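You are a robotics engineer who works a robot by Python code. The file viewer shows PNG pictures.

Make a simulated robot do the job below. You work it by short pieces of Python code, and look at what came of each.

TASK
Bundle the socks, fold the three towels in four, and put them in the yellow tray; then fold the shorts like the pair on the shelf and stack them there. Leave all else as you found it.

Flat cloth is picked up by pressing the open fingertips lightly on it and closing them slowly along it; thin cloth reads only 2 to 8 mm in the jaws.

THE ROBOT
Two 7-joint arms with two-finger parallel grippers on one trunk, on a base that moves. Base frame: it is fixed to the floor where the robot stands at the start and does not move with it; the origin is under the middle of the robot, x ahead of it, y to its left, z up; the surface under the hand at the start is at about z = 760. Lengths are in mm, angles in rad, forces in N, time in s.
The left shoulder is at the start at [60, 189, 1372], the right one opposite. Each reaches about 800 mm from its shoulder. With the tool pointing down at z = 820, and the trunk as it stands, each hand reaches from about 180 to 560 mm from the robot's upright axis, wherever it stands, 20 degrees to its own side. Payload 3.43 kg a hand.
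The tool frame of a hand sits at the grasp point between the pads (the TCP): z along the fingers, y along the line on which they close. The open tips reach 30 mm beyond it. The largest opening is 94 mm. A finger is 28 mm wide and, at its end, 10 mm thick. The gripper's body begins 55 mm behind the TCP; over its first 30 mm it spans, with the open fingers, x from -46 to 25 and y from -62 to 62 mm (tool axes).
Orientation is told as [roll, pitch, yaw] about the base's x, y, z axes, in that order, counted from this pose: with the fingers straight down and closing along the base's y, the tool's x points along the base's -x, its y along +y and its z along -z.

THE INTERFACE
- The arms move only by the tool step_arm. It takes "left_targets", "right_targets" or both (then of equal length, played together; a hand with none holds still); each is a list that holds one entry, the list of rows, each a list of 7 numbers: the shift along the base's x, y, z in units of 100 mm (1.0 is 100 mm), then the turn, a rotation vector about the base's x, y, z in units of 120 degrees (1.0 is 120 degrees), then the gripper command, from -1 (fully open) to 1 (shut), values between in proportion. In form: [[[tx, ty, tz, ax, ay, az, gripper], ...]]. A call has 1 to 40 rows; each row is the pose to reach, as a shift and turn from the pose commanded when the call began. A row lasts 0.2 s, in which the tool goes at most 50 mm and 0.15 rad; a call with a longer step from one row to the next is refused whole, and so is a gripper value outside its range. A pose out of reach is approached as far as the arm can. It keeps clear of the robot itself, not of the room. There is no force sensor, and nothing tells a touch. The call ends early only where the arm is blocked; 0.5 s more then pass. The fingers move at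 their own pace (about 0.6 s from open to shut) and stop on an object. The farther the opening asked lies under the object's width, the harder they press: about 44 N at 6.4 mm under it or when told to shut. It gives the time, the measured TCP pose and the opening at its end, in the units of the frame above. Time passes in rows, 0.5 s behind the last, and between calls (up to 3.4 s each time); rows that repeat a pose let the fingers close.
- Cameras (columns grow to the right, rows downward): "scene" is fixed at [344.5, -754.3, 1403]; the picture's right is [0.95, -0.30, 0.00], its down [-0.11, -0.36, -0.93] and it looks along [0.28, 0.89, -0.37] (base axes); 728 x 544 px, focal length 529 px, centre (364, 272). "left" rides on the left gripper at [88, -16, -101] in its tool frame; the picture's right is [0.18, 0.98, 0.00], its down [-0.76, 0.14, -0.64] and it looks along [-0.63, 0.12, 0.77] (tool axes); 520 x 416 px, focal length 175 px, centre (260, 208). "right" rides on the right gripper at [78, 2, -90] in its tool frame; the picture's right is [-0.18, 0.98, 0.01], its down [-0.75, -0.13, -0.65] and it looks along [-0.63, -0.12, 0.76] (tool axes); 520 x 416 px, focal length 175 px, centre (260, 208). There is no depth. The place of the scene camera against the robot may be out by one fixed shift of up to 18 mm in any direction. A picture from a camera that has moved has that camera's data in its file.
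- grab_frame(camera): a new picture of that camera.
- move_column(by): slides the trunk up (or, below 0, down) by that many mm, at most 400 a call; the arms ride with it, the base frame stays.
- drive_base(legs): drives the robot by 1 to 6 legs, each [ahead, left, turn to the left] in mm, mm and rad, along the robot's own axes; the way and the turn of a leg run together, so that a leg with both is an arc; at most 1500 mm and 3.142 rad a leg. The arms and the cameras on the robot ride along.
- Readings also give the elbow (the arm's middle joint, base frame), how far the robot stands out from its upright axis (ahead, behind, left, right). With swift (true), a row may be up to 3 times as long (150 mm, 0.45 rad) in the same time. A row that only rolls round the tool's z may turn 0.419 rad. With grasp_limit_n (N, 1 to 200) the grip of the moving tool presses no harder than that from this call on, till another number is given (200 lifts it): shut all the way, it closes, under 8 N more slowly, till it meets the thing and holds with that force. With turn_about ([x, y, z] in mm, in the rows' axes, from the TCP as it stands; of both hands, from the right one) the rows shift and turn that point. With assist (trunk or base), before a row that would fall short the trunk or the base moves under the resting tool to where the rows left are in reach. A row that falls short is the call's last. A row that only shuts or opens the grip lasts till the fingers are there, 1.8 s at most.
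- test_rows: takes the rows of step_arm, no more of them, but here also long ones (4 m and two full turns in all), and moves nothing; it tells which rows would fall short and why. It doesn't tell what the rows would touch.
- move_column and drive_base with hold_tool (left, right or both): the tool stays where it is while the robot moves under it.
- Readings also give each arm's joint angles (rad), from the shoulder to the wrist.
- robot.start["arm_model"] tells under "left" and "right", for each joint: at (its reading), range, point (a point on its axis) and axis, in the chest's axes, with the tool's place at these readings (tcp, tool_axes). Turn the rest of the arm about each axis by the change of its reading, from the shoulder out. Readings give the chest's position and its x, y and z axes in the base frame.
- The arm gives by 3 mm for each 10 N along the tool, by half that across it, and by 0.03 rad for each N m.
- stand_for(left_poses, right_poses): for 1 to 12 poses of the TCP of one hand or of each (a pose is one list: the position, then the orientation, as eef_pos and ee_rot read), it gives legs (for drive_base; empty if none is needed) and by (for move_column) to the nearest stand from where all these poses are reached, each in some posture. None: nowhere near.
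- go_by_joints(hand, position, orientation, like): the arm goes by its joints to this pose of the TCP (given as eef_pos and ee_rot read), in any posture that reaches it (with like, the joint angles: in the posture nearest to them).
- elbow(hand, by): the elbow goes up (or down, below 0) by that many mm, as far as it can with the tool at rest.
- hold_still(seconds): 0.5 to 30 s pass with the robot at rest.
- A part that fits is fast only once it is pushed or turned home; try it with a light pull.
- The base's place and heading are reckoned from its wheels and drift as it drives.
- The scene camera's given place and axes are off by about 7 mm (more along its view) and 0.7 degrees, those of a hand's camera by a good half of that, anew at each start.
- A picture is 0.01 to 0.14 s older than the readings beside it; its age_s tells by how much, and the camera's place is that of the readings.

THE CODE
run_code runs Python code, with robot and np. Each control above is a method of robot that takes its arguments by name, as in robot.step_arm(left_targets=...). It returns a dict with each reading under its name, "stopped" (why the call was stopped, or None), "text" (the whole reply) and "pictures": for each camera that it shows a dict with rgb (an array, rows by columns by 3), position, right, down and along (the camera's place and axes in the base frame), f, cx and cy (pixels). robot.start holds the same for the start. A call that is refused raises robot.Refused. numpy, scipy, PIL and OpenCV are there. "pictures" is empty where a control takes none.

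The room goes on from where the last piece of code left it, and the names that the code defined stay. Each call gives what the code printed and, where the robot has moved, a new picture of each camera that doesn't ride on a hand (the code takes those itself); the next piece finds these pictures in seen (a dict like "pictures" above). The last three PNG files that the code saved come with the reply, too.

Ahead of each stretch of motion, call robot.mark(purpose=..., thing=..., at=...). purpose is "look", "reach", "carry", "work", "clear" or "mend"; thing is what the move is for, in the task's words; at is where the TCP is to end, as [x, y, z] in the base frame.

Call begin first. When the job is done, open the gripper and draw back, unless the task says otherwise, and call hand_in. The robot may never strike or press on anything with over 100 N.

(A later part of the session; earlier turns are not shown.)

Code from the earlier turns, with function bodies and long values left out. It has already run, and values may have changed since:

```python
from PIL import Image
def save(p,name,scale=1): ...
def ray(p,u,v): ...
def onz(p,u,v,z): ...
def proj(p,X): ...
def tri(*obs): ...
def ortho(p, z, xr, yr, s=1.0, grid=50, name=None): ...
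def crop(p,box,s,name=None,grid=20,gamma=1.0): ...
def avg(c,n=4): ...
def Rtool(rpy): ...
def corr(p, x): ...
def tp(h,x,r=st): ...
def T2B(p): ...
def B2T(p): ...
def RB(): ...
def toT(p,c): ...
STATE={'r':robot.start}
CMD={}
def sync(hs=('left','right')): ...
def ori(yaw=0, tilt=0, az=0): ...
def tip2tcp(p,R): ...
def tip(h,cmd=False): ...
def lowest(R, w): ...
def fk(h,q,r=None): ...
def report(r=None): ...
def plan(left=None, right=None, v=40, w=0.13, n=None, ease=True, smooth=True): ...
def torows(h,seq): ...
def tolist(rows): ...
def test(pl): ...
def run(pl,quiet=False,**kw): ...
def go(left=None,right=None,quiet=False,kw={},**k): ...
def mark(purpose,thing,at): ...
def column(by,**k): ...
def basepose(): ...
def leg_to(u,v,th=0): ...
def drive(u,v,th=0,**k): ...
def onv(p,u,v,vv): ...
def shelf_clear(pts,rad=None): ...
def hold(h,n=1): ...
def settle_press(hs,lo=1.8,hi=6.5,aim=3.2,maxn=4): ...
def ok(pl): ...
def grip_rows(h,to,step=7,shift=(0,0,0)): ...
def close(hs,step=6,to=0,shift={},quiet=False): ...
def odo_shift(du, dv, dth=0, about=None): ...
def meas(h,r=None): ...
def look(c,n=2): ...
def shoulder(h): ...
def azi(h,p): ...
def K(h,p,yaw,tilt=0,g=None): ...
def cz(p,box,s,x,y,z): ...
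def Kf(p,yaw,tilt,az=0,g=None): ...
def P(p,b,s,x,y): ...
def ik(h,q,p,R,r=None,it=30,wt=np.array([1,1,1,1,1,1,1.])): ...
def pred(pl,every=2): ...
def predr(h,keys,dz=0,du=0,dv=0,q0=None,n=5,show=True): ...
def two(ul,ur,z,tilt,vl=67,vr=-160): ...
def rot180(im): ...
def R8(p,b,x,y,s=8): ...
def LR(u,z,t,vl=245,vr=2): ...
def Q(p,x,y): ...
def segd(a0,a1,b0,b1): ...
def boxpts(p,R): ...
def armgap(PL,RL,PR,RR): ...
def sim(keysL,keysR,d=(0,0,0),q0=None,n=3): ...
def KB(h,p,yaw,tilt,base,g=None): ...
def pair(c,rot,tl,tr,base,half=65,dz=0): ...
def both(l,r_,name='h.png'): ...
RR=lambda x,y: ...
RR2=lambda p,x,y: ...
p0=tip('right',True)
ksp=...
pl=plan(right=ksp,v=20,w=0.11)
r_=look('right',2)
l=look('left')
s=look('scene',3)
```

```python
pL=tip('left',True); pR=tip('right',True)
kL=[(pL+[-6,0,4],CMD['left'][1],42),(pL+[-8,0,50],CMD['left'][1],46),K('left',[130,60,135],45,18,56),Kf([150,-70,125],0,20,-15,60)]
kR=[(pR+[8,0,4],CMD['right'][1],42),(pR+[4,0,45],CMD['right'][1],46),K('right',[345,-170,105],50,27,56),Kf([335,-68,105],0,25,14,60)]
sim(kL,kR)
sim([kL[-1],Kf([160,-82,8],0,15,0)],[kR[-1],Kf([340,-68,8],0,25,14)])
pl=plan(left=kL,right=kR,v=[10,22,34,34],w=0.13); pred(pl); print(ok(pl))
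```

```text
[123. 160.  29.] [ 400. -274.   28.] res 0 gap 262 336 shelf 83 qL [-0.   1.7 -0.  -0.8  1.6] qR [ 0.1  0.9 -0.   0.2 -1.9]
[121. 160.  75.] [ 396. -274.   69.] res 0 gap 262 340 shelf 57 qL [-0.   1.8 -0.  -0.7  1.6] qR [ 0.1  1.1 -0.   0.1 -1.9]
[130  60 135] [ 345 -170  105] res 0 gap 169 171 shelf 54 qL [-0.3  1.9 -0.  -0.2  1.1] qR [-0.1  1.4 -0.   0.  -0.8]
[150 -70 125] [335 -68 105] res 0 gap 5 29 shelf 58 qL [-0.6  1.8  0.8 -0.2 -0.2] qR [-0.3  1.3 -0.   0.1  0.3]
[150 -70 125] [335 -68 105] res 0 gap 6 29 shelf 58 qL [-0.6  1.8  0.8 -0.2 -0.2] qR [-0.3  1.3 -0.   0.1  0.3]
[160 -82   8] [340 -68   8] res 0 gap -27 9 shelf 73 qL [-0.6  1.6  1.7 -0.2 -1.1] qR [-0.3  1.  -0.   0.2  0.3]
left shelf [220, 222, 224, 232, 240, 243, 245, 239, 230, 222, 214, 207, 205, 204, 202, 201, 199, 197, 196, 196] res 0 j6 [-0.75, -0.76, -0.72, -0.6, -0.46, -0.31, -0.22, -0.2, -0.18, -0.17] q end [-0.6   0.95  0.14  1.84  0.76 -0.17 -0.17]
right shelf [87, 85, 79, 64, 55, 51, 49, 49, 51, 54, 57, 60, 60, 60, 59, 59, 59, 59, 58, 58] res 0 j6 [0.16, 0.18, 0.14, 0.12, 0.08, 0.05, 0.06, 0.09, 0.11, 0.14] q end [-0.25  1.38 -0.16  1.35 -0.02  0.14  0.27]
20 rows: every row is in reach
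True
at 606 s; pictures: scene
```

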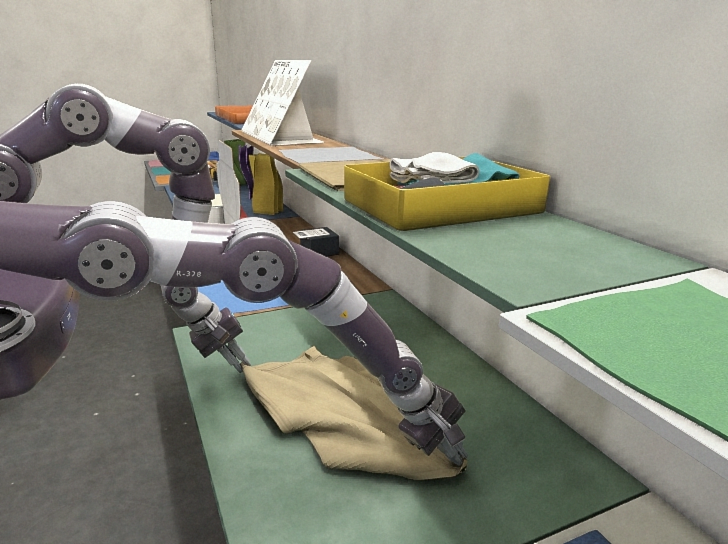

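```python
import io,contextlib
q0={h:np.array(STATE['r'][h+'_joint angles']) for h in('left','right')}
for bb,dz in[((-298,-26),0),((-298,-90),0),((-298,-150),0),((-260,-90),0),((-298,-90),-80)]:
  for tl,tr in[(18,25),(24,22)]:
    d=(bb[0]+298,bb[1]+26,dz)
    kL2=[KB('left',[130,60,135],45,18,bb),KB('left',[150,-70,125],0,tl,bb),KB('left',[160,-82,8],0,tl,bb)]
    kR2=[KB('right',[345,-170,105],50,27,bb),KB('right',[335,-68,105],0,tr,bb),KB('right',[340,-68,8],0,tr,bb)]
    f=io.StringIO()
    with contextlib.redirect_stdout(f): sim(kL2,kR2,d=d)
    print(bb,dz,tl,tr); print('\n'.join(f.getvalue().splitlines()[1:]))
```

```text
(-298, -26) 0 18 25
[150 -70 125] [335 -68 105] res 0 gap 24 27 shelf 57 qL [-0.5  1.6  0.  -0.   0.5] qR [-0.3  1.3  0.   0.1  0.2]
[160 -82   8] [340 -68   8] res 0 gap 6 4 shelf 73 qL [-0.5  1.3  0.  -0.1  0.5] qR [-0.2  1.   0.   0.2  0.2]
(-298, -26) 0 24 22
[150 -70 125] [335 -68 105] res 0 gap 30 29 shelf 46 qL [-0.5  1.7  0.  -0.2  0.5] qR [-0.3  1.3  0.   0.2  0.2]
[160 -82   8] [340 -68   8] res 0 gap 12 15 shelf 63 qL [-0.5  1.4  0.  -0.3  0.5] qR [-0.2  0.9  0.   0.3  0.2]
(-298, -90) 0 18 25
[150 -70 125] [335 -68 105] res 0 gap 37 27 shelf 56 qL [-0.4  1.7  0.  -0.1  0.4] qR [-0.4  1.2  0.   0.2  0.3]
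[160 -82   8] [340 -68   8] res 0 gap 19 4 shelf 73 qL [-0.4  1.4  0.  -0.2  0.4] qR [-0.4  0.8  0.   0.3  0.3]
(-298, -90) 0 24 22
[150 -70 125] [335 -68 105] res 0 gap 40 32 shelf 44 qL [-0.4  1.8  0.  -0.3  0.4] qR [-0.4  1.2  0.   0.3  0.4]
[160 -82   8] [340 -68   8] res 0 gap 27 18 shelf 63 qL [-0.4  1.4  0.  -0.4  0.4] qR [-0.4  0.7  0.   0.4  0.3]
(-298, -150) 0 18 25
[150 -70 125] [335 -68 105] res 0 gap 42 28 shelf 53 qL [-0.3  1.8  0.  -0.2  0.3] qR [-0.4  1.1  0.   0.3  0.4]
[160 -82   8] [340 -68   8] res 2 gap 28 6 shelf 72 qL [-0.3  1.5  0.  -0.3  0.3] qR [-0.4  0.4  0.   0.5  0.4]
(-298, -150) 0 24 22
[150 -70 125] [335 -68 105] res 0 gap 53 33 shelf 42 qL [-0.3  1.8  0.  -0.4  0.3] qR [-0.4  1.   0.   0.5  0.4]
[160 -82   8] [340 -68   8] res 18 gap 35 11 shelf 63 qL [-0.3  1.5  0.  -0.4  0.3] qR [-0.4  0.6  0.   0.5  0.4]
(-260, -90) 0 18 25
[150 -70 125] [335 -68 105] res 0 gap 31 28 shelf 55 qL [-0.4  1.8  0.  -0.2  0.4] qR [-0.4  1.1  0.   0.1  0.4]
[160 -82   8] [340 -68   8] res 0 gap 9 5 shelf 69 qL [-0.5  1.5  0.  -0.3  0.5] qR [-0.4  0.8  0.   0.1  0.4]
(-260, -90) 0 24 22
[150 -70 125] [335 -68 105] res 0 gap 36 32 shelf 44 qL [-0.4  1.9  0.  -0.4  0.4] qR [-0.4  0.9  0.   0.3  0.4]
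[160 -82   8] [340 -68   8] res 0 gap 15 19 shelf 59 qL [-0.5  1.5  0.  -0.5  0.5] qR [-0.4  0.7  0.   0.3  0.4]
(-298, -90) -80 18 25
[150 -70 125] [335 -68 105] res 0 gap 43 27 shelf 56 qL [-0.4  1.9  0.1  0.   0.4] qR [-0.4  1.4  0.   0.3  0.3]
[160 -82   8] [340 -68   8] res 0 gap 22 4 shelf 74 qL [-0.4  1.7  0.  -0.2  0.4] qR [-0.4  1.2  0.   0.2  0.3]
(-298, -90) -80 24 22
[150 -70 125] [335 -68 105] res 0 gap 58 32 shelf 44 qL [-0.4  1.9  0.  -0.2  0.4] qR [-0.4  1.3  0.   0.4  0.4]
[160 -82   8] [340 -68   8] res 0 gap 27 18 shelf 64 qL [-0.4  1.7  0.  -0.3  0.4] qR [-0.4  1.1  0.   0.4  0.3]
at 606 s; pictures: none, as the robot has not moved
```

```python
print([ (j['range']) for j in robot.start['arm_model']['left']['joints']] if 'joints' in robot.start['arm_model']['left'] else robot.start['arm_model']['left'].keys())
kL=[(pL+[-6,0,4],CMD['left'][1],42),(pL+[-8,0,55],CMD['left'][1],46),Kf([140,50,130],45,14,10,56),Kf([165,-72,105],3,13,55,60)]
kR0=(pR,CMD['right'][1],None)
sim(kL+[Kf([165,-80,10],3,13,55)],[kR0]*5)
pl=plan(left=kL,v=[10,22,34,34],w=0.12); pred(pl,1); print(test(pl)['text'])
```

```text
dict_keys(['at', 'range', 'point', 'axis', 'slides', 'tcp', 'tool_axes'])
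[123. 160.  29.] [ 392. -274.   24.] res 0 gap 262 335 shelf 88 qL [-0.   1.7 -0.  -0.8  1.6] qR [ 0.1  0.9  0.   0.1 -1.9]
[121. 160.  80.] [ 392. -274.   24.] res 0 gap 262 340 shelf 88 qL [-0.   1.8 -0.  -0.7  1.6] qR [ 0.1  0.9  0.   0.1 -1.9]
[140  50 130] [ 392. -274.   24.] res 0 gap 188 271 shelf 88 qL [-0.4  2.   1.  -0.2  0.2] qR [ 0.1  0.9  0.   0.1 -1.9]
[165 -72 105] [ 392. -274.   24.] res 0 gap 48 130 shelf 88 qL [-0.6  1.6  2.7 -0.5 -2.1] qR [ 0.1  0.9  0.   0.1 -1.9]
[165 -80  10] [ 392. -274.   24.] res 0 gap 56 96 shelf 88 qL [-0.7  1.4  2.7 -0.5 -2. ] qR [ 0.1  0.9  0.   0.1 -1.9]
left shelf [220, 222, 224, 233, 241, 243, 242, 229, 217, 205, 194, 186, 179, 172, 166, 160, 155, 151, 149] res 0 j6 [-0.75, -0.76, -0.76, -0.75, -0.71, -0.63, -0.53, -0.43, -0.33, -0.24, -0.18, -0.15, -0.14, -0.19, -0.26, -0.34, -0.43, -0.5, -0.54] q end [-0.64  1.33 -0.29  1.62  2.69 -0.54 -2.05]
19 rows: every row is in reach
every row is in reach
at 606 s; pictures: scene
```

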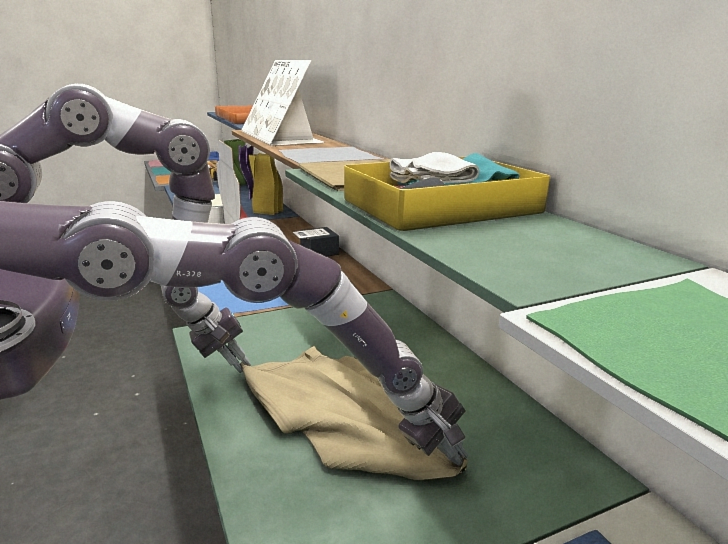

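```python
print(np.round(robot.start['arm_model']['left']['range'],2).tolist())
kL=[(pL+[-6,0,4],CMD['left'][1],42),(pL+[-8,0,55],CMD['left'][1],46),K('left',[135,70,125],50,10,56),K('left',[152,-15,130],18,2,60),Kf([165,-72,105],3,13,55,60)]
sim(kL+[Kf([165,-80,10],3,13,55)],[kR0]*6)
pl=plan(left=kL,v=[10,22,34,34,28],w=0.12); pred(pl,1); print(test(pl)['text'])
```

```text
[[-2.25, 2.25], [-0.31, 2.71], [-0.45, 1.66], [0.03, 2.57], [-2.86, 2.86], [-2.01, 0.96], [-3.0, 3.0]]
[123. 160.  29.] [ 392. -274.   24.] res 0 gap 262 335 shelf 88 qL [-0.   1.7 -0.  -0.8  1.6] qR [ 0.1  0.9  0.   0.1 -1.9]
[121. 160.  80.] [ 392. -274.   24.] res 0 gap 262 340 shelf 88 qL [-0.   1.8 -0.  -0.7  1.6] qR [ 0.1  0.9  0.   0.1 -1.9]
[135  70 125] [ 392. -274.   24.] res 0 gap 208 293 shelf 88 qL [-0.2  1.8 -0.   0.   1.2] qR [ 0.1  0.9  0.   0.1 -1.9]
[152 -15 130] [ 392. -274.   24.] res 0 gap 143 207 shelf 88 qL [-0.4  1.6 -0.   0.4  0.7] qR [ 0.1  0.9  0.   0.1 -1.9]
[165 -72 105] [ 392. -274.   24.] res 0 gap 48 130 shelf 88 qL [-0.6  1.3 -0.4  0.6  1.1] qR [ 0.1  0.9  0.   0.1 -1.9]
[165 -80  10] [ 392. -274.   24.] res 0 gap 56 96 shelf 88 qL [-0.7  1.1 -0.5  0.5  1.1] qR [ 0.1  0.9  0.   0.1 -1.9]
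left shelf [220, 222, 224, 232, 241, 242, 239, 226, 212, 199, 186, 176, 167, 157, 148, 138, 138, 142, 147, 149] res 0 j6 [-0.75, -0.76, -0.76, -0.75, -0.72, -0.62, -0.51, -0.39, -0.27, -0.15, -0.04, 0.03, 0.11, 0.18, 0.26, 0.35, 0.41, 0.47, 0.53, 0.56] q end [-0.64  1.09  0.19  1.35 -0.44  0.56  1.07]
20 rows: every row is in reach
every row is in reach
at 606 s; pictures: scene
```

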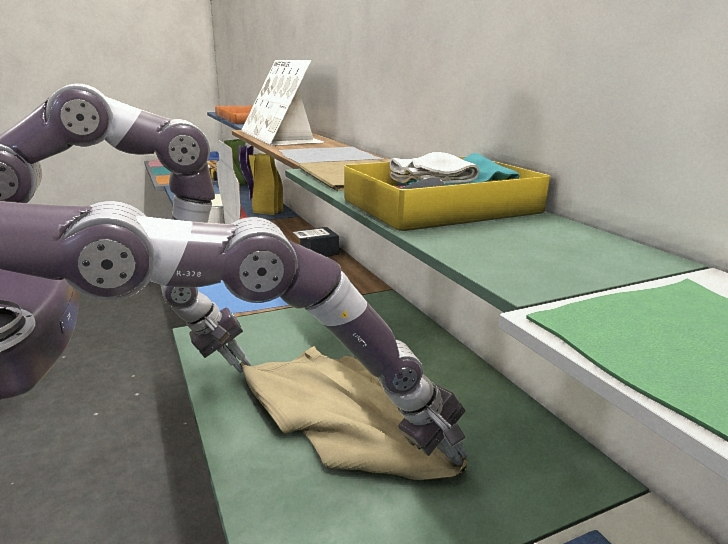

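```python
mark('reach','shorts',[165,-80,40])
run(pl)
l=look('left',3); r_=look('right'); both(l,r_)
s=look('scene',3); crop(s,(230,330,470,510),4.6,'s.png',10,0.8)
ortho(l,20,(50,450),(-300,250),2.0,50,'o.png')
```

```text
left tip [165.2 -72.1 105.1] err [ 0.2 -0.1  0.1] [ 0.002  0.001 -0.005] open 60.3 elbow [  2. -17. 558.] shelf 152 q [-0.64  1.04  0.28  1.3  -0.44  0.57  1.06]
right tip [ 391.3 -274.6   23.8] err [-0.8 -0.5 -0.2] [-0.001 -0.002 -0.002] open 2.6 elbow [  76. -245.  419.] shelf 88 q [ 0.09  1.73 -0.2   0.94 -0.01  0.12 -1.86]
t 610.6 base [-298.  -26.] -0.004 shoulder z 473
at 611 s; pictures: scene, h.png, s.png, o.png
```

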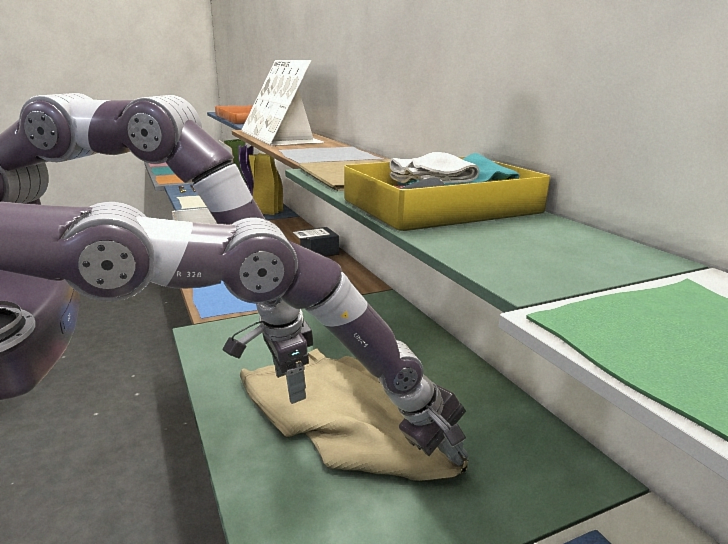

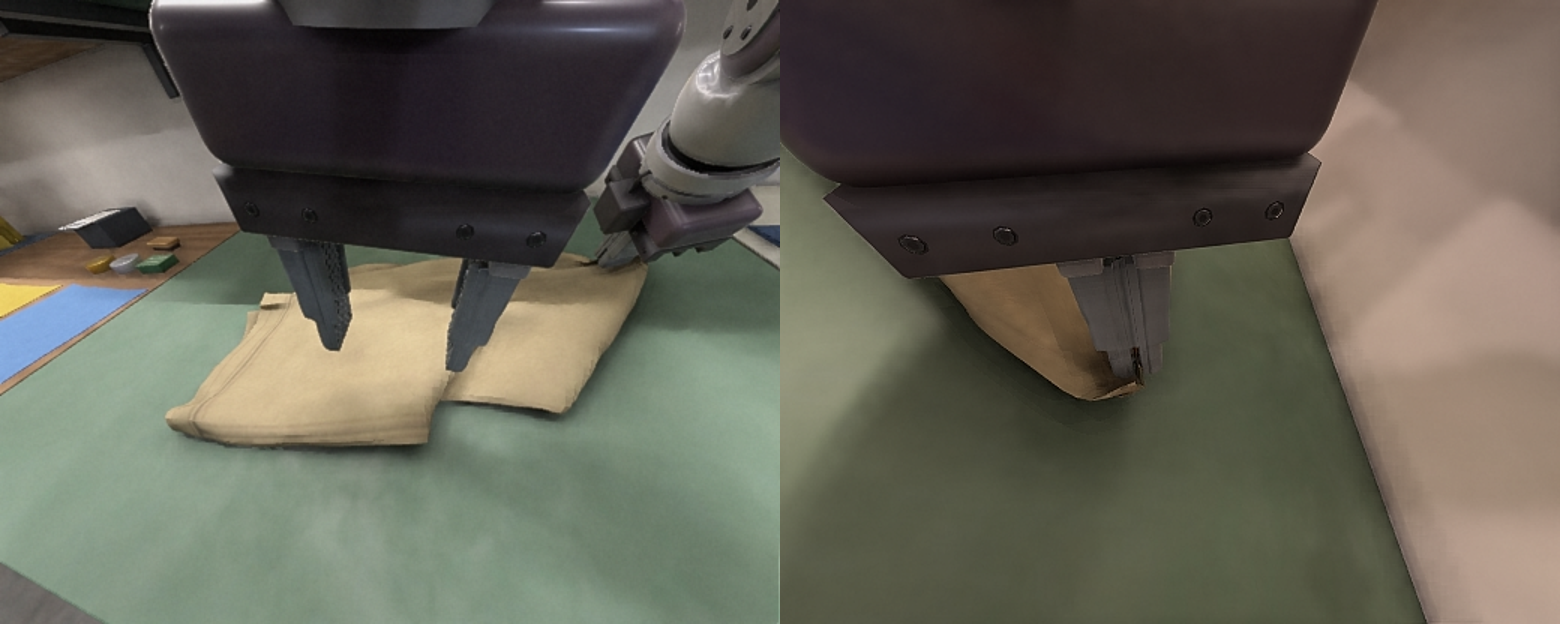

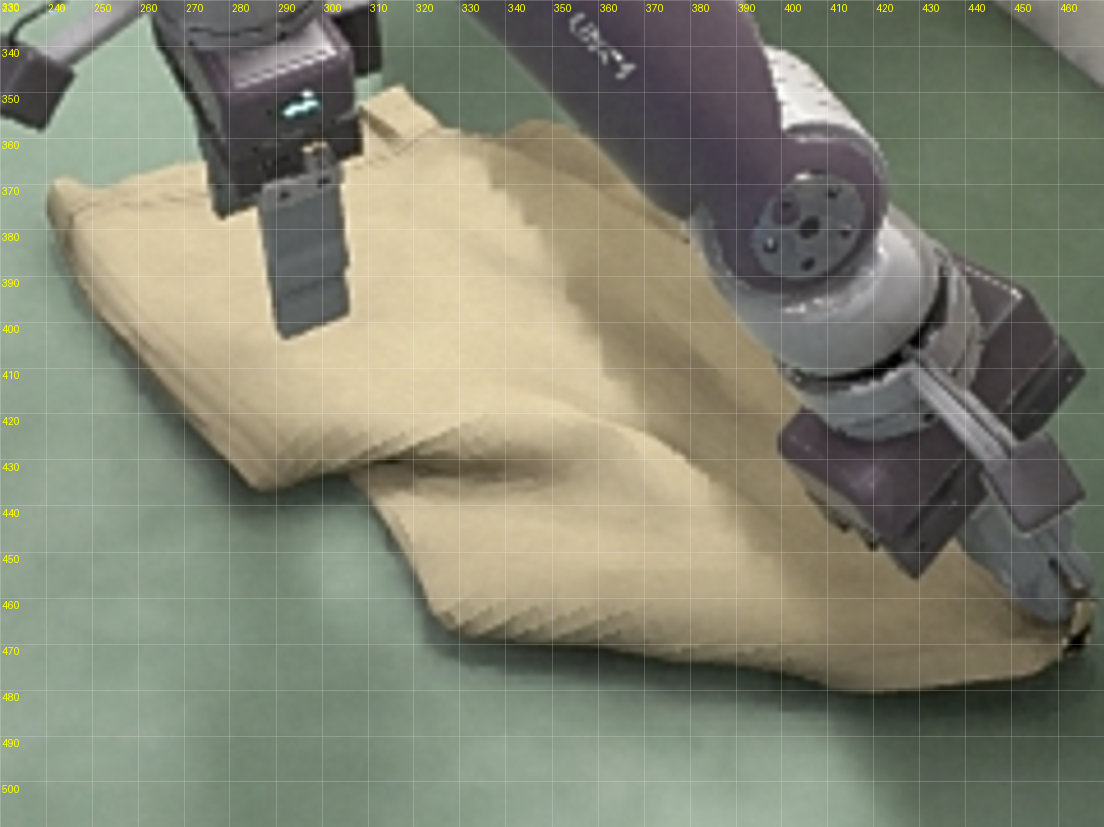

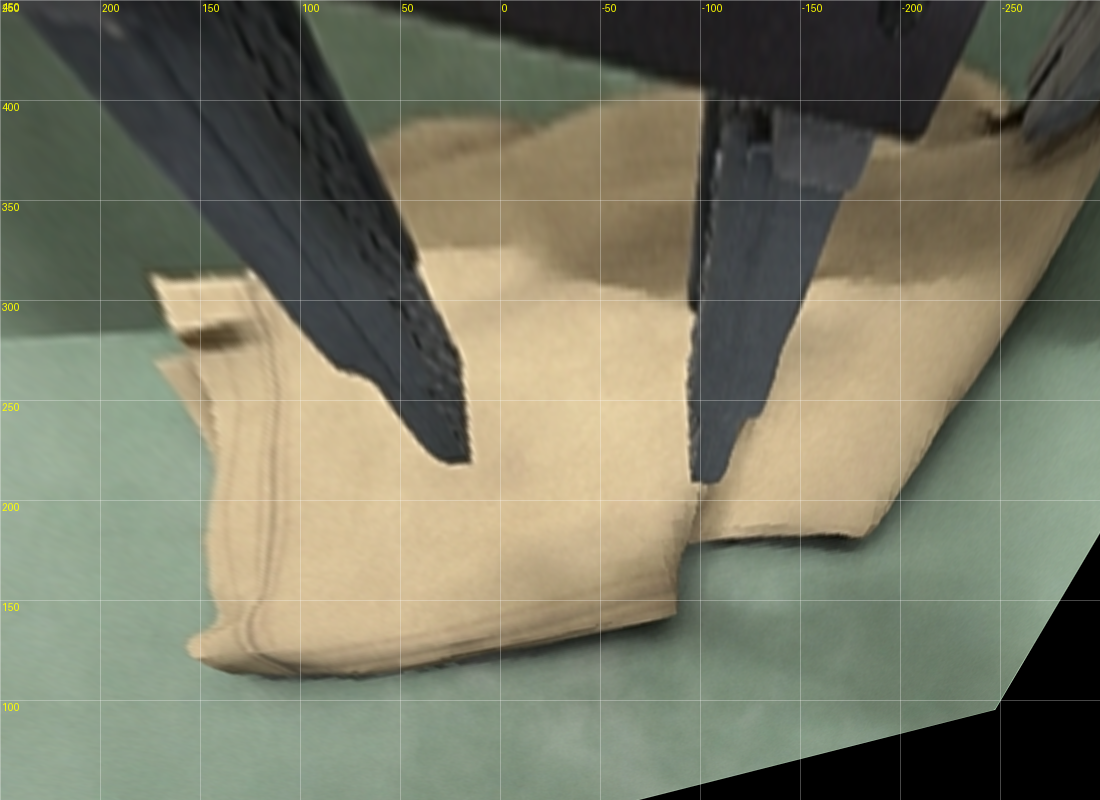

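```python
pl=plan(left=[Kf([166,-76,48],-6,13,60,56),Kf([167,-76,8],-7,13,62,56)],v=[24,12],w=0.1); pred(pl); assert ok(pl); run(pl,quiet=True)
settle_press(['left'])
l0=look('left',2)
close(['left'],step=6,shift={'left':(1.5,13,0)})
l=look('left',2); both(l0,l)
s=look('scene',3); crop(s,(230,330,470,510),4.6,'s.png',10,0.8)
```

```text
left shelf [151, 154, 160, 165, 169, 172, 174, 175] res 0 j6 [0.57, 0.57, 0.57, 0.58] q end [-0.64  1.39  0.21  1.03 -0.41  0.58  0.88]
8 rows: every row is in reach
pressed: {'left': (np.float64(10.8), np.float64(2.8))}
left tip [170.5 -63.4  11.3] err [ 1.8 -0.4  3.3] [ 0.001 -0.005  0.   ] open 7.0 elbow [ 15. -19. 471.] shelf 172 q [-0.62  1.35  0.25  1.06 -0.45  0.55  0.89]
right tip [ 390.9 -274.7   24.1] err [-1.1 -0.7  0.1] [ 0.001 -0.001 -0.002] open 2.6 elbow [  75. -245.  419.] shelf 88 q [ 0.09  1.73 -0.2   0.94 -0.01  0.12 -1.86]
t 614.9 base [-298.  -26.] -0.004 shoulder z 474
at 615 s; pictures: scene, h.png, s.png
```

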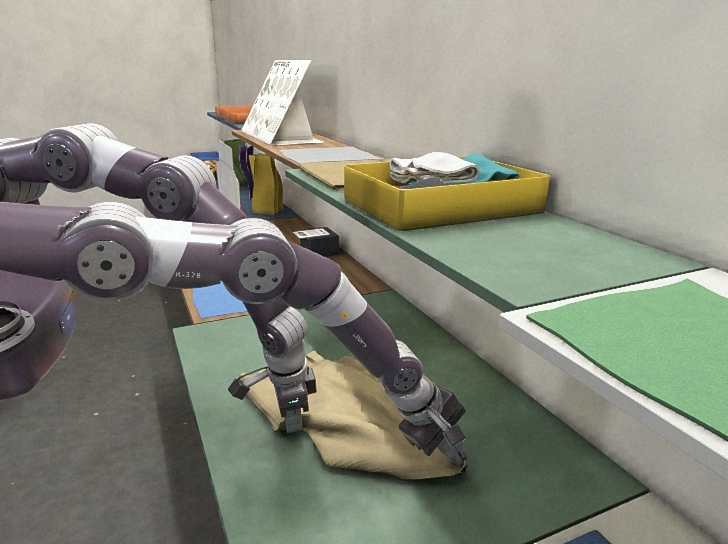

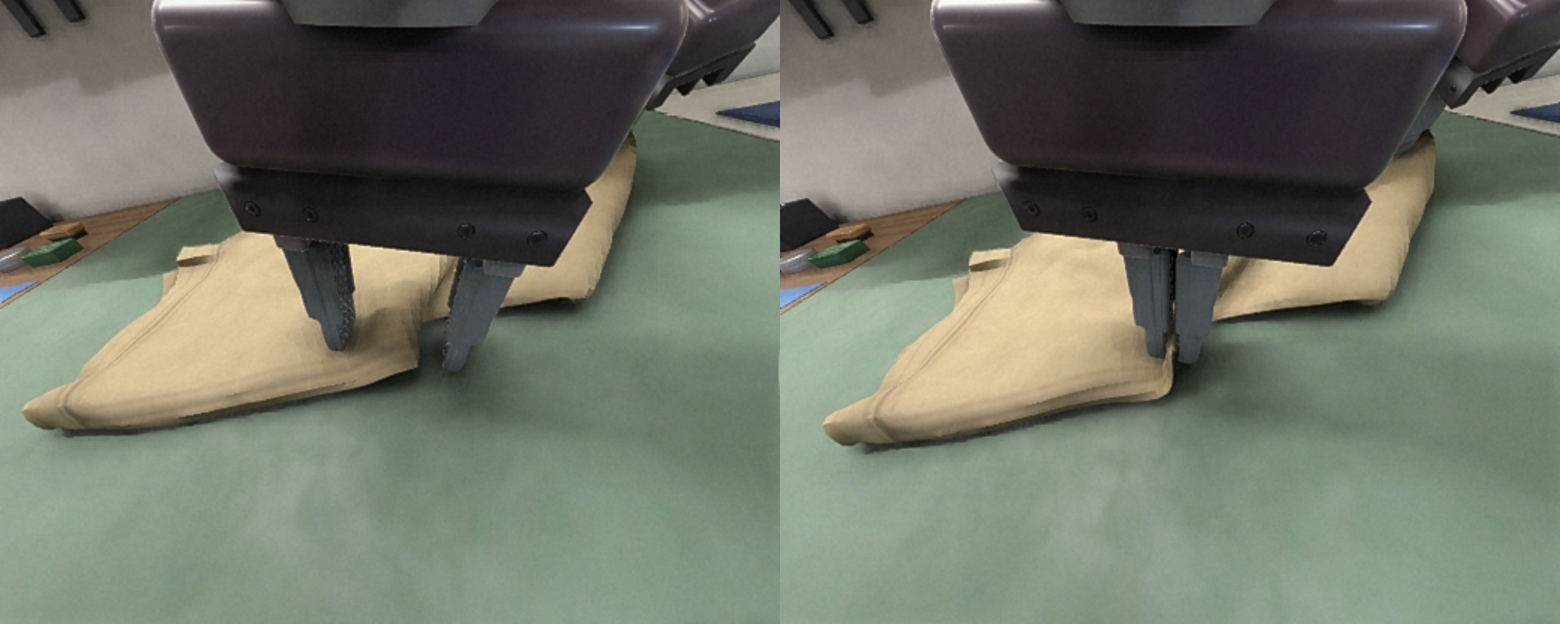

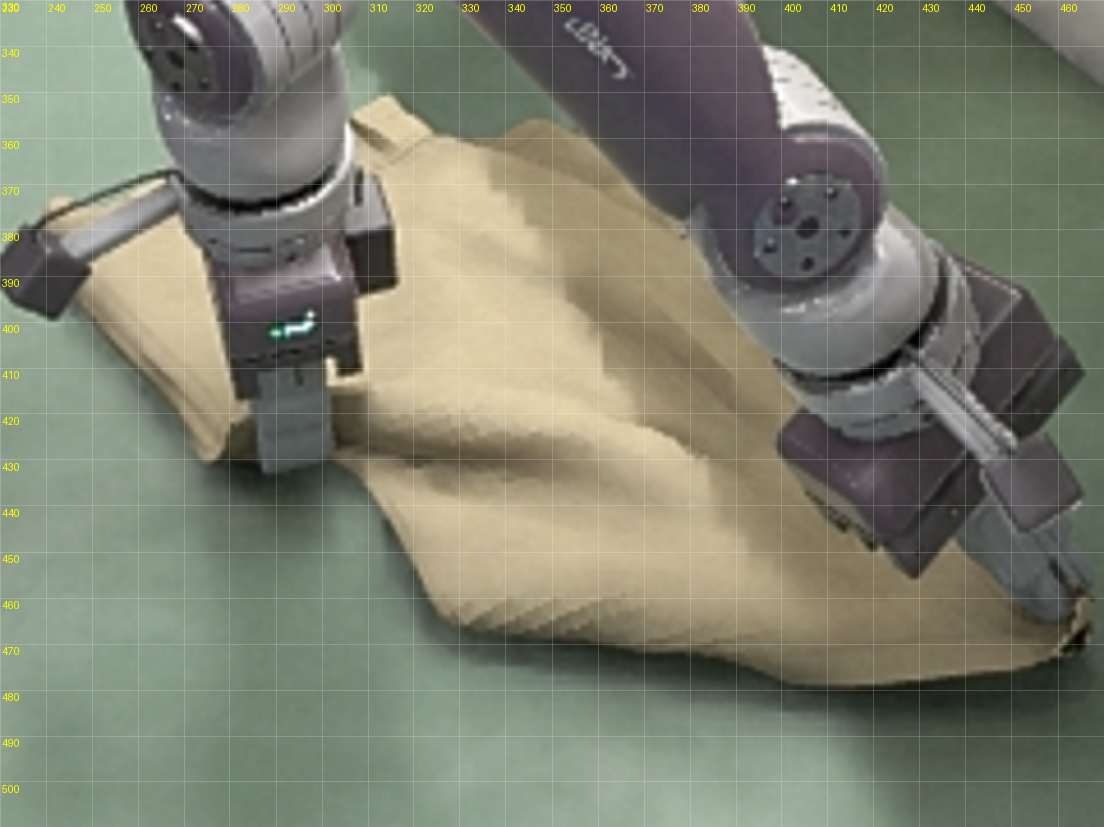

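```python
mark('work','shorts',[130,-72,55])
pR=tip('right',True)
kL=[Kf([162,-66,24],-5,12,45),Kf([132,-72,28],0,14,0)]
kR=[(pR+[-2,2,0],None,None),(pR+[-8,8,-2],None,None)]
pl=plan(left=kL,right=kR,v=10,w=0.07); pred(pl); assert ok(pl); run(pl)
l=look('left',2); r_=look('right',2); both(l,r_)
s=look('scene',3); crop(s,(210,330,470,510),4.3,'s.png',10,0.8)
pR=tip('right',True)
kR=[(pR+[8,0,4],CMD['right'][1],42),(pR+[4,0,45],CMD['right'][1],46),K('right',[350,-170,100],50,26,56),Kf([345,-75,95],4,24,25,60)]
kL=[Kf([132,-72,28],0,14,0),Kf([132,-72,28],0,16,-10),Kf([132,-72,28],0,20,-22),Kf([132,-72,28],0,22,-28)]
sim(kL+kL[-1:],kR+[Kf([345,-68,8],4,24,25)])
```

```text
left shelf [173, 175, 181, 191, 204, 217, 224] res 0 j6 [0.53, 0.41, 0.24, 0.18] q end [-0.64  0.94  0.78  1.13 -0.97  0.18  1.59]
right shelf [88, 88, 89, 89, 90, 91, 91] res 0 j6 [0.14, 0.13, 0.11, 0.09] q end [ 0.08  1.72 -0.19  0.97 -0.09  0.09 -1.77]
7 rows: every row is in reach
left tip [133.1 -72.3  28.4] err [ 1.  -0.3  0.4] [-0.    -0.004 -0.004] open 6.5 elbow [-18.  -3. 511.] shelf 226 q [-0.64  0.91  0.82  1.1  -0.96  0.18  1.58]
right tip [ 382.9 -266.5   22.1] err [-1.1 -0.5  0.1] [ 0.001  0.001 -0.003] open 2.6 elbow [  77. -240.  426.] shelf 92 q [ 0.08  1.7  -0.18  1.   -0.11  0.07 -1.75]
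t 616.5 base [-298.  -26.] -0.004 shoulder z 473
[132 -72  28] [ 392. -266.   26.] res 0 gap 89 134 shelf 86 qL [-0.6  1.1 -0.9  0.2  1.6] qR [ 0.1  0.9 -0.1  0.1 -1.8]
[132 -72  28] [ 388. -266.   67.] res 0 gap 93 139 shelf 62 qL [-0.6  1.  -1.1  0.1  1.7] qR [ 0.1  1.1 -0.1  0.1 -1.8]
[132 -72  28] [ 350 -170  100] res 0 gap 102 106 shelf 54 qL [-0.6  0.7 -1.2  0.1  1.8] qR [-0.1  1.4 -0.   0.1 -0.8]
[132 -72  28] [345 -75  95] res 0 gap 81 65 shelf 46 qL [-0.6  0.6 -1.2  0.   1.8] qR [-0.2  1.2  0.4  0.2 -0.2]
[132 -72  28] [345 -68   8] res 0 gap 62 45 shelf 63 qL [-0.6  0.6 -1.2  0.   1.8] qR [-0.2  0.9  0.3  0.3 -0.2]
at 617 s; pictures: scene, h.png, s.png
```

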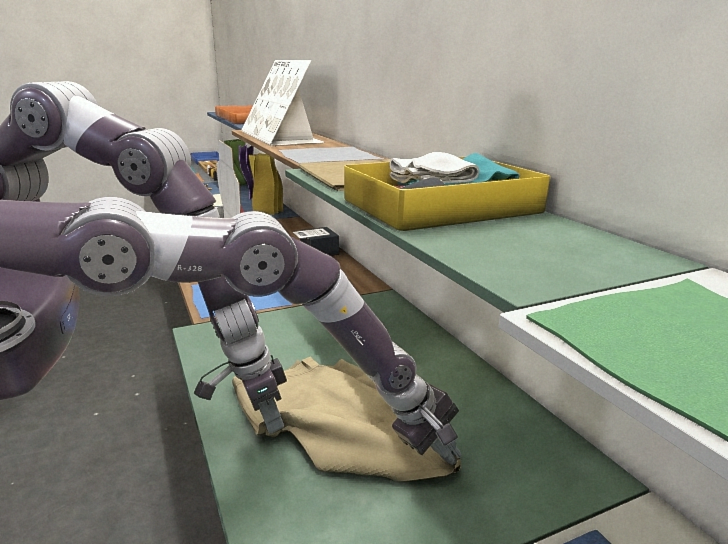

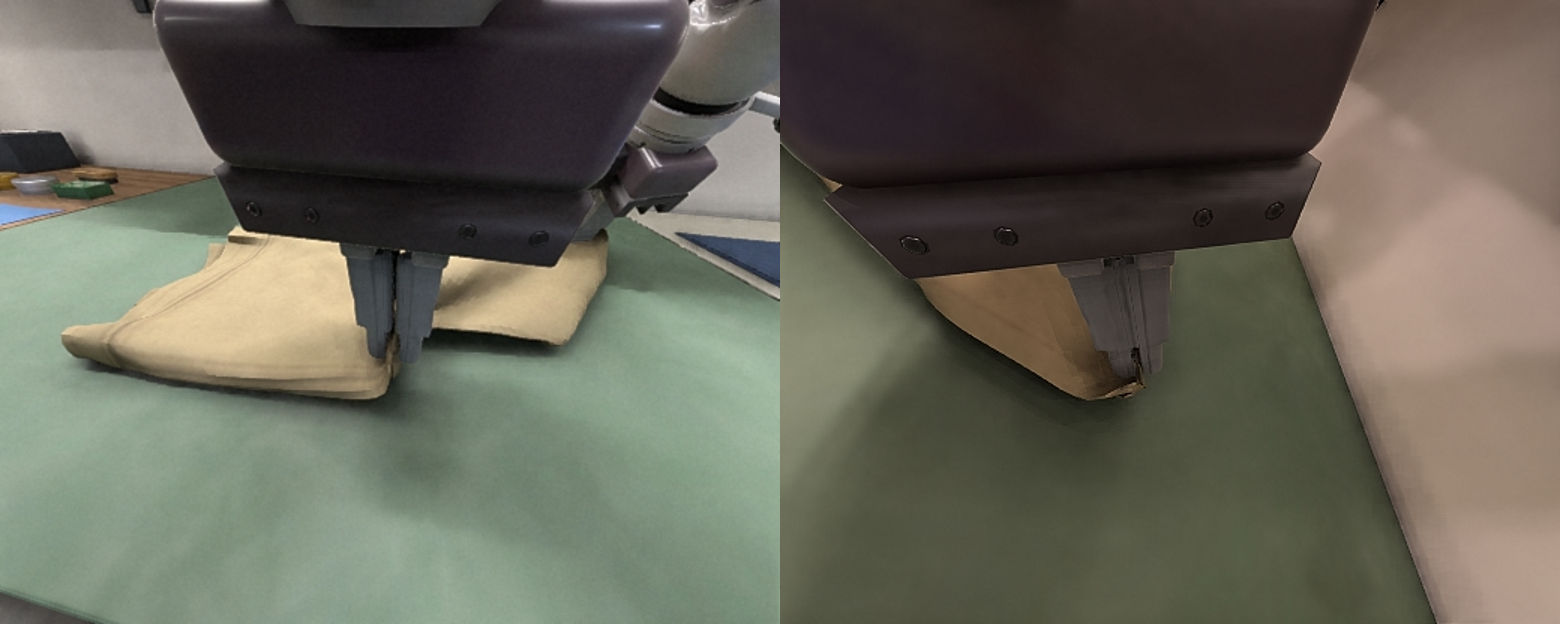

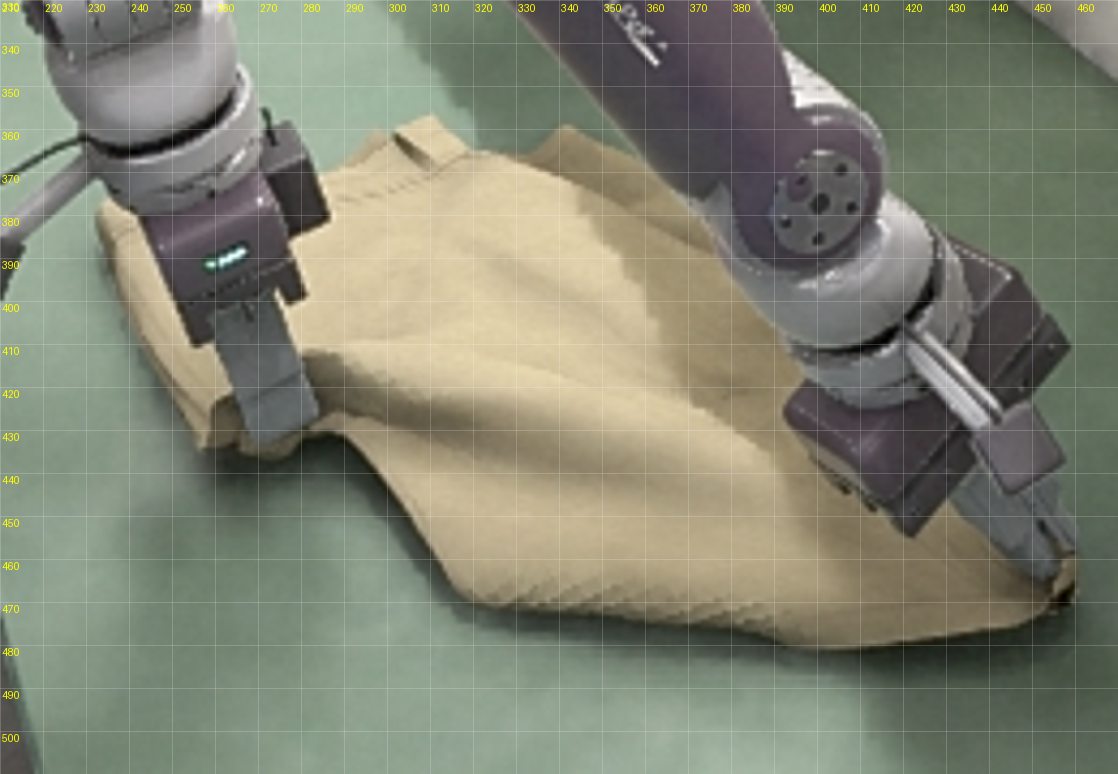

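```python
kL=[Kf([132,-72,28],0,14,0),Kf([132,-72,28],0,14,0),Kf([132,-72,28],0,16,-8),Kf([132,-72,28],0,17,-14)]
kR=[(pR+[8,0,4],CMD['right'][1],42),(pR+[4,0,45],CMD['right'][1],46),K('right',[352,-175,95],50,26,56),Kf([345,-90,90],4,25,22,60)]
sim(kL+kL[-1:],kR+[Kf([340,-80,8],4,25,25)])
mark('reach','shorts',[335,-80,40])
pl=plan(left=kL,right=kR,v=[10,22,34,30],w=0.13); pred(pl); assert ok(pl); run(pl)
r_=look('right',3); l=look('left'); both(l,r_)
s=look('scene',3); crop(s,(210,330,470,510),4.3,'s.png',10,0.8)
ortho(r_,18,(220,450),(-300,200),2.2,50,'o.png')
```

```text
[132 -72  28] [ 392. -266.   26.] res 0 gap 89 134 shelf 86 qL [-0.6  1.1 -0.9  0.2  1.6] qR [ 0.1  0.9 -0.1  0.1 -1.8]
[132 -72  28] [ 388. -266.   67.] res 0 gap 89 137 shelf 62 qL [-0.6  1.1 -0.9  0.2  1.6] qR [ 0.1  1.1 -0.1  0.1 -1.8]
[132 -72  28] [ 352 -175   95] res 0 gap 79 100 shelf 55 qL [-0.6  1.  -1.1  0.2  1.7] qR [-0.1  1.3 -0.   0.1 -0.8]
[132 -72  28] [345 -90  90] res 0 gap 56 54 shelf 52 qL [-0.6  0.9 -1.1  0.1  1.7] qR [-0.2  1.3  0.5  0.2 -0.3]
[132 -72  28] [340 -80   8] res 0 gap 36 34 shelf 69 qL [-0.6  0.9 -1.1  0.1  1.7] qR [-0.2  1.   0.5  0.2 -0.4]
left shelf [224, 224, 224, 224, 225, 226, 227, 228, 229, 231, 232, 233, 233, 234, 234, 235, 235, 236, 236] res 0 j6 [0.18, 0.18, 0.18, 0.17, 0.16, 0.15, 0.14, 0.14, 0.13, 0.12] q end [-0.62  0.79  1.09  0.92 -1.1   0.12  1.7 ]
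right shelf [90, 88, 81, 66, 59, 56, 54, 53, 53, 54, 55, 54, 53, 52, 52, 52, 52, 54, 54] res 0 j6 [0.11, 0.13, 0.1, 0.11, 0.1, 0.1, 0.13, 0.16, 0.19, 0.19] q end [-0.18  1.44 -0.17  1.27  0.47  0.19 -0.34]
19 rows: every row is in reach
left tip [132.9 -71.1  27.6] err [ 0.9  0.9 -0.4] [ 0.001  0.002 -0.   ] open 6.5 elbow [-34.  16. 504.] shelf 237 q [-0.62  0.78  1.1   0.92 -1.09  0.12  1.7 ]
right tip [345.3 -90.5  90.4] err [ 0.3 -0.5  0.4] [ 0.001  0.001 -0.002] open 59.8 elbow [  74. -159.  511.] shelf 55 q [-0.18  1.4  -0.1   1.25  0.49  0.18 -0.36]
t 621.2 base [-298.  -26.] -0.004 shoulder z 473
at 621 s; pictures: scene, h.png, s.png, o.png
```

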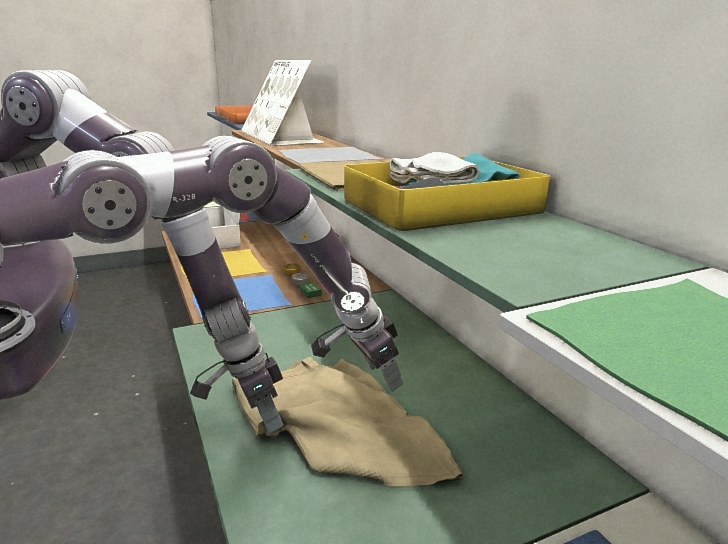

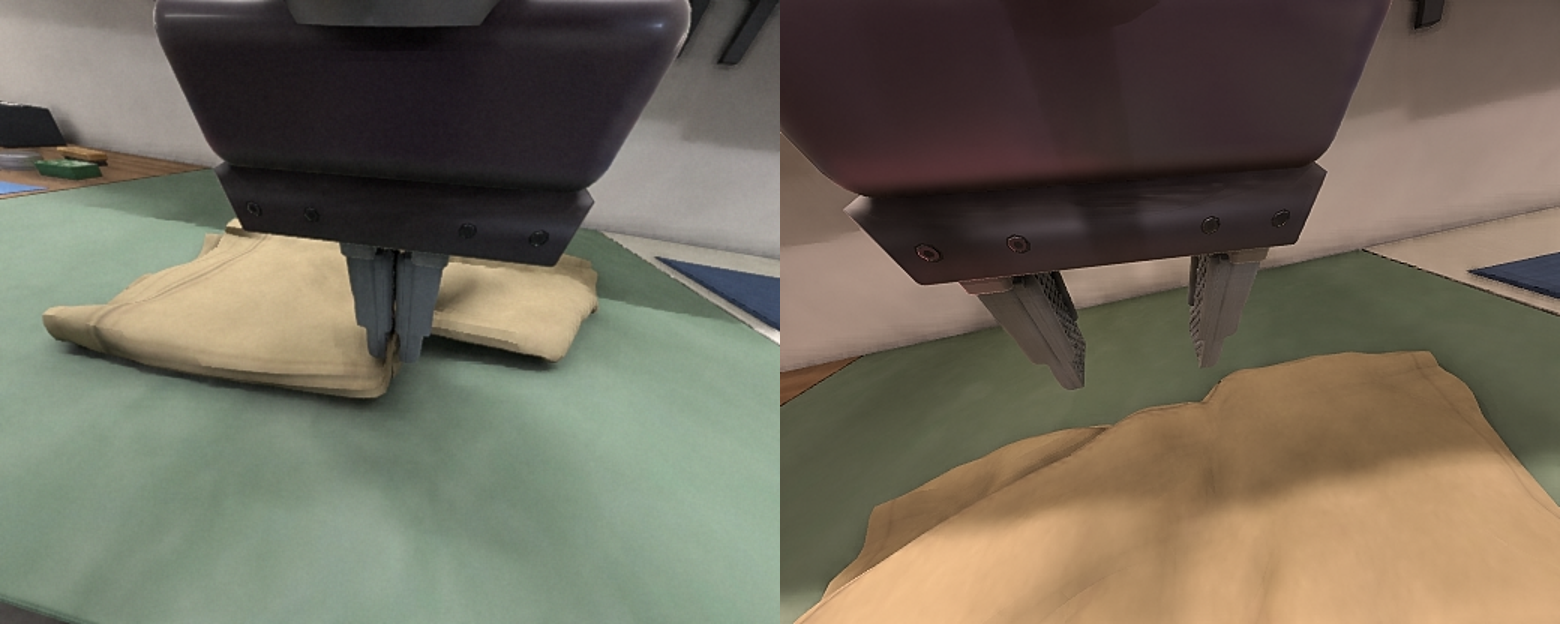

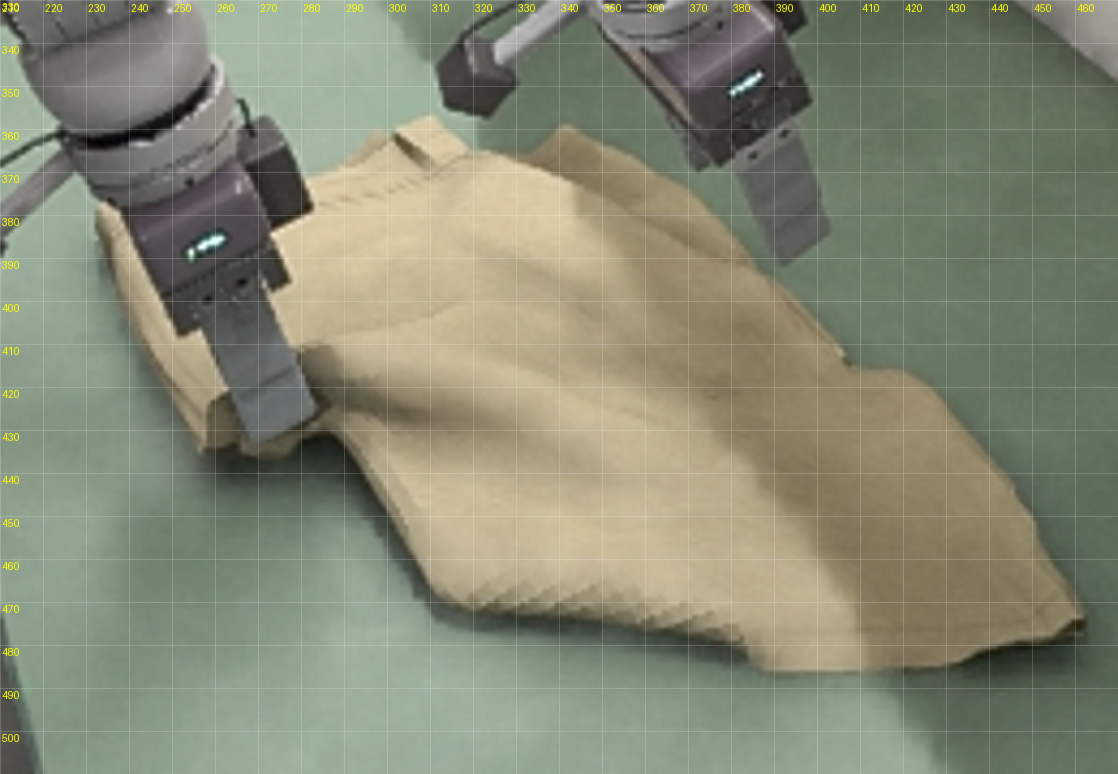

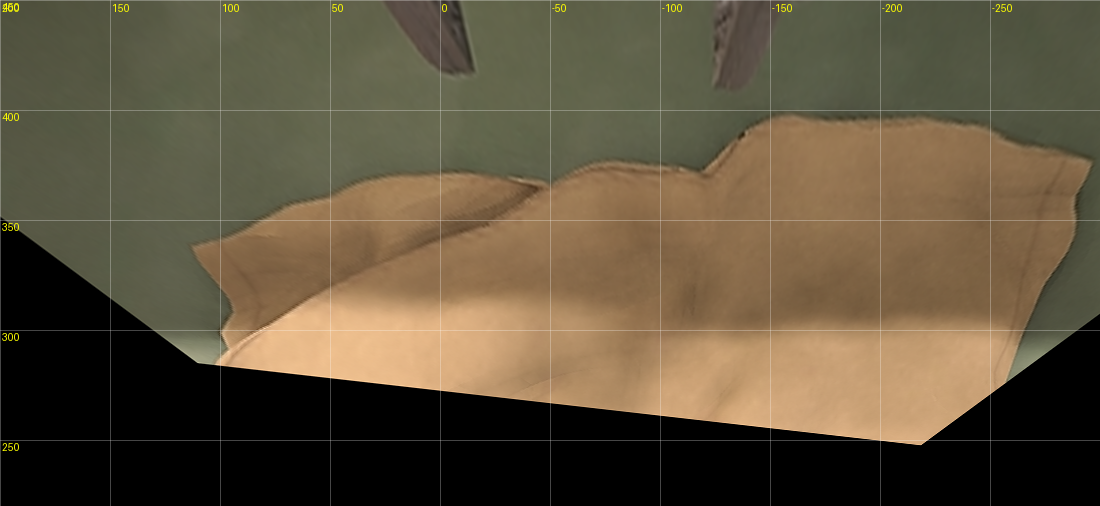

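```python
r_=look('right',6); s=look('scene',6)
def enh(im,lo,hi):
    a=np.asarray(im).astype(float); g=a.mean(2); g=np.clip((g-lo)/(hi-lo),0,1)*255
    return Image.fromarray(g.astype(np.uint8))
im=crop(r_,(30,0,500,210),2.6,None,0).rotate(180); enh(im,55,150).save('r.png')
im=crop(s,(280,345,470,495),6,None,10); enh(im,90,220).save('s.png')
print('I hem',tri((s,340,359),RR2(r_,875,507)),'notch',tri((s,407,414),RR2(r_,1205,402)),'O hem',tri((s,462,475),RR2(r_,1432,352)))
for z in(15,25,35): print(z,'Ocorner',onz(s,309,357,z).round(),'Icorner',onz(s,297,361,z).round(),'band centre',onz(s,234,377,z).round())
```

```text
I hem (array([305.7,  48.4,  59. ]), [2.5, 2.5]) notch (array([ 377.8, -121.9,    8.8]), [1.4, 1.4]) O hem (array([ 380.9, -305.8,    9.5]), [1.8, 1.8])
15 Ocorner [269. 150.  15.] Icorner [238. 144.  15.] band centre [ 93. 135.  15.]
25 Ocorner [264. 134.  25.] Icorner [233. 128.  25.] band centre [ 91. 119.  25.]
35 Ocorner [258. 118.  35.] Icorner [228. 112.  35.] band centre [ 88. 103.  35.]
at 621 s; pictures: r.png, s.png
```

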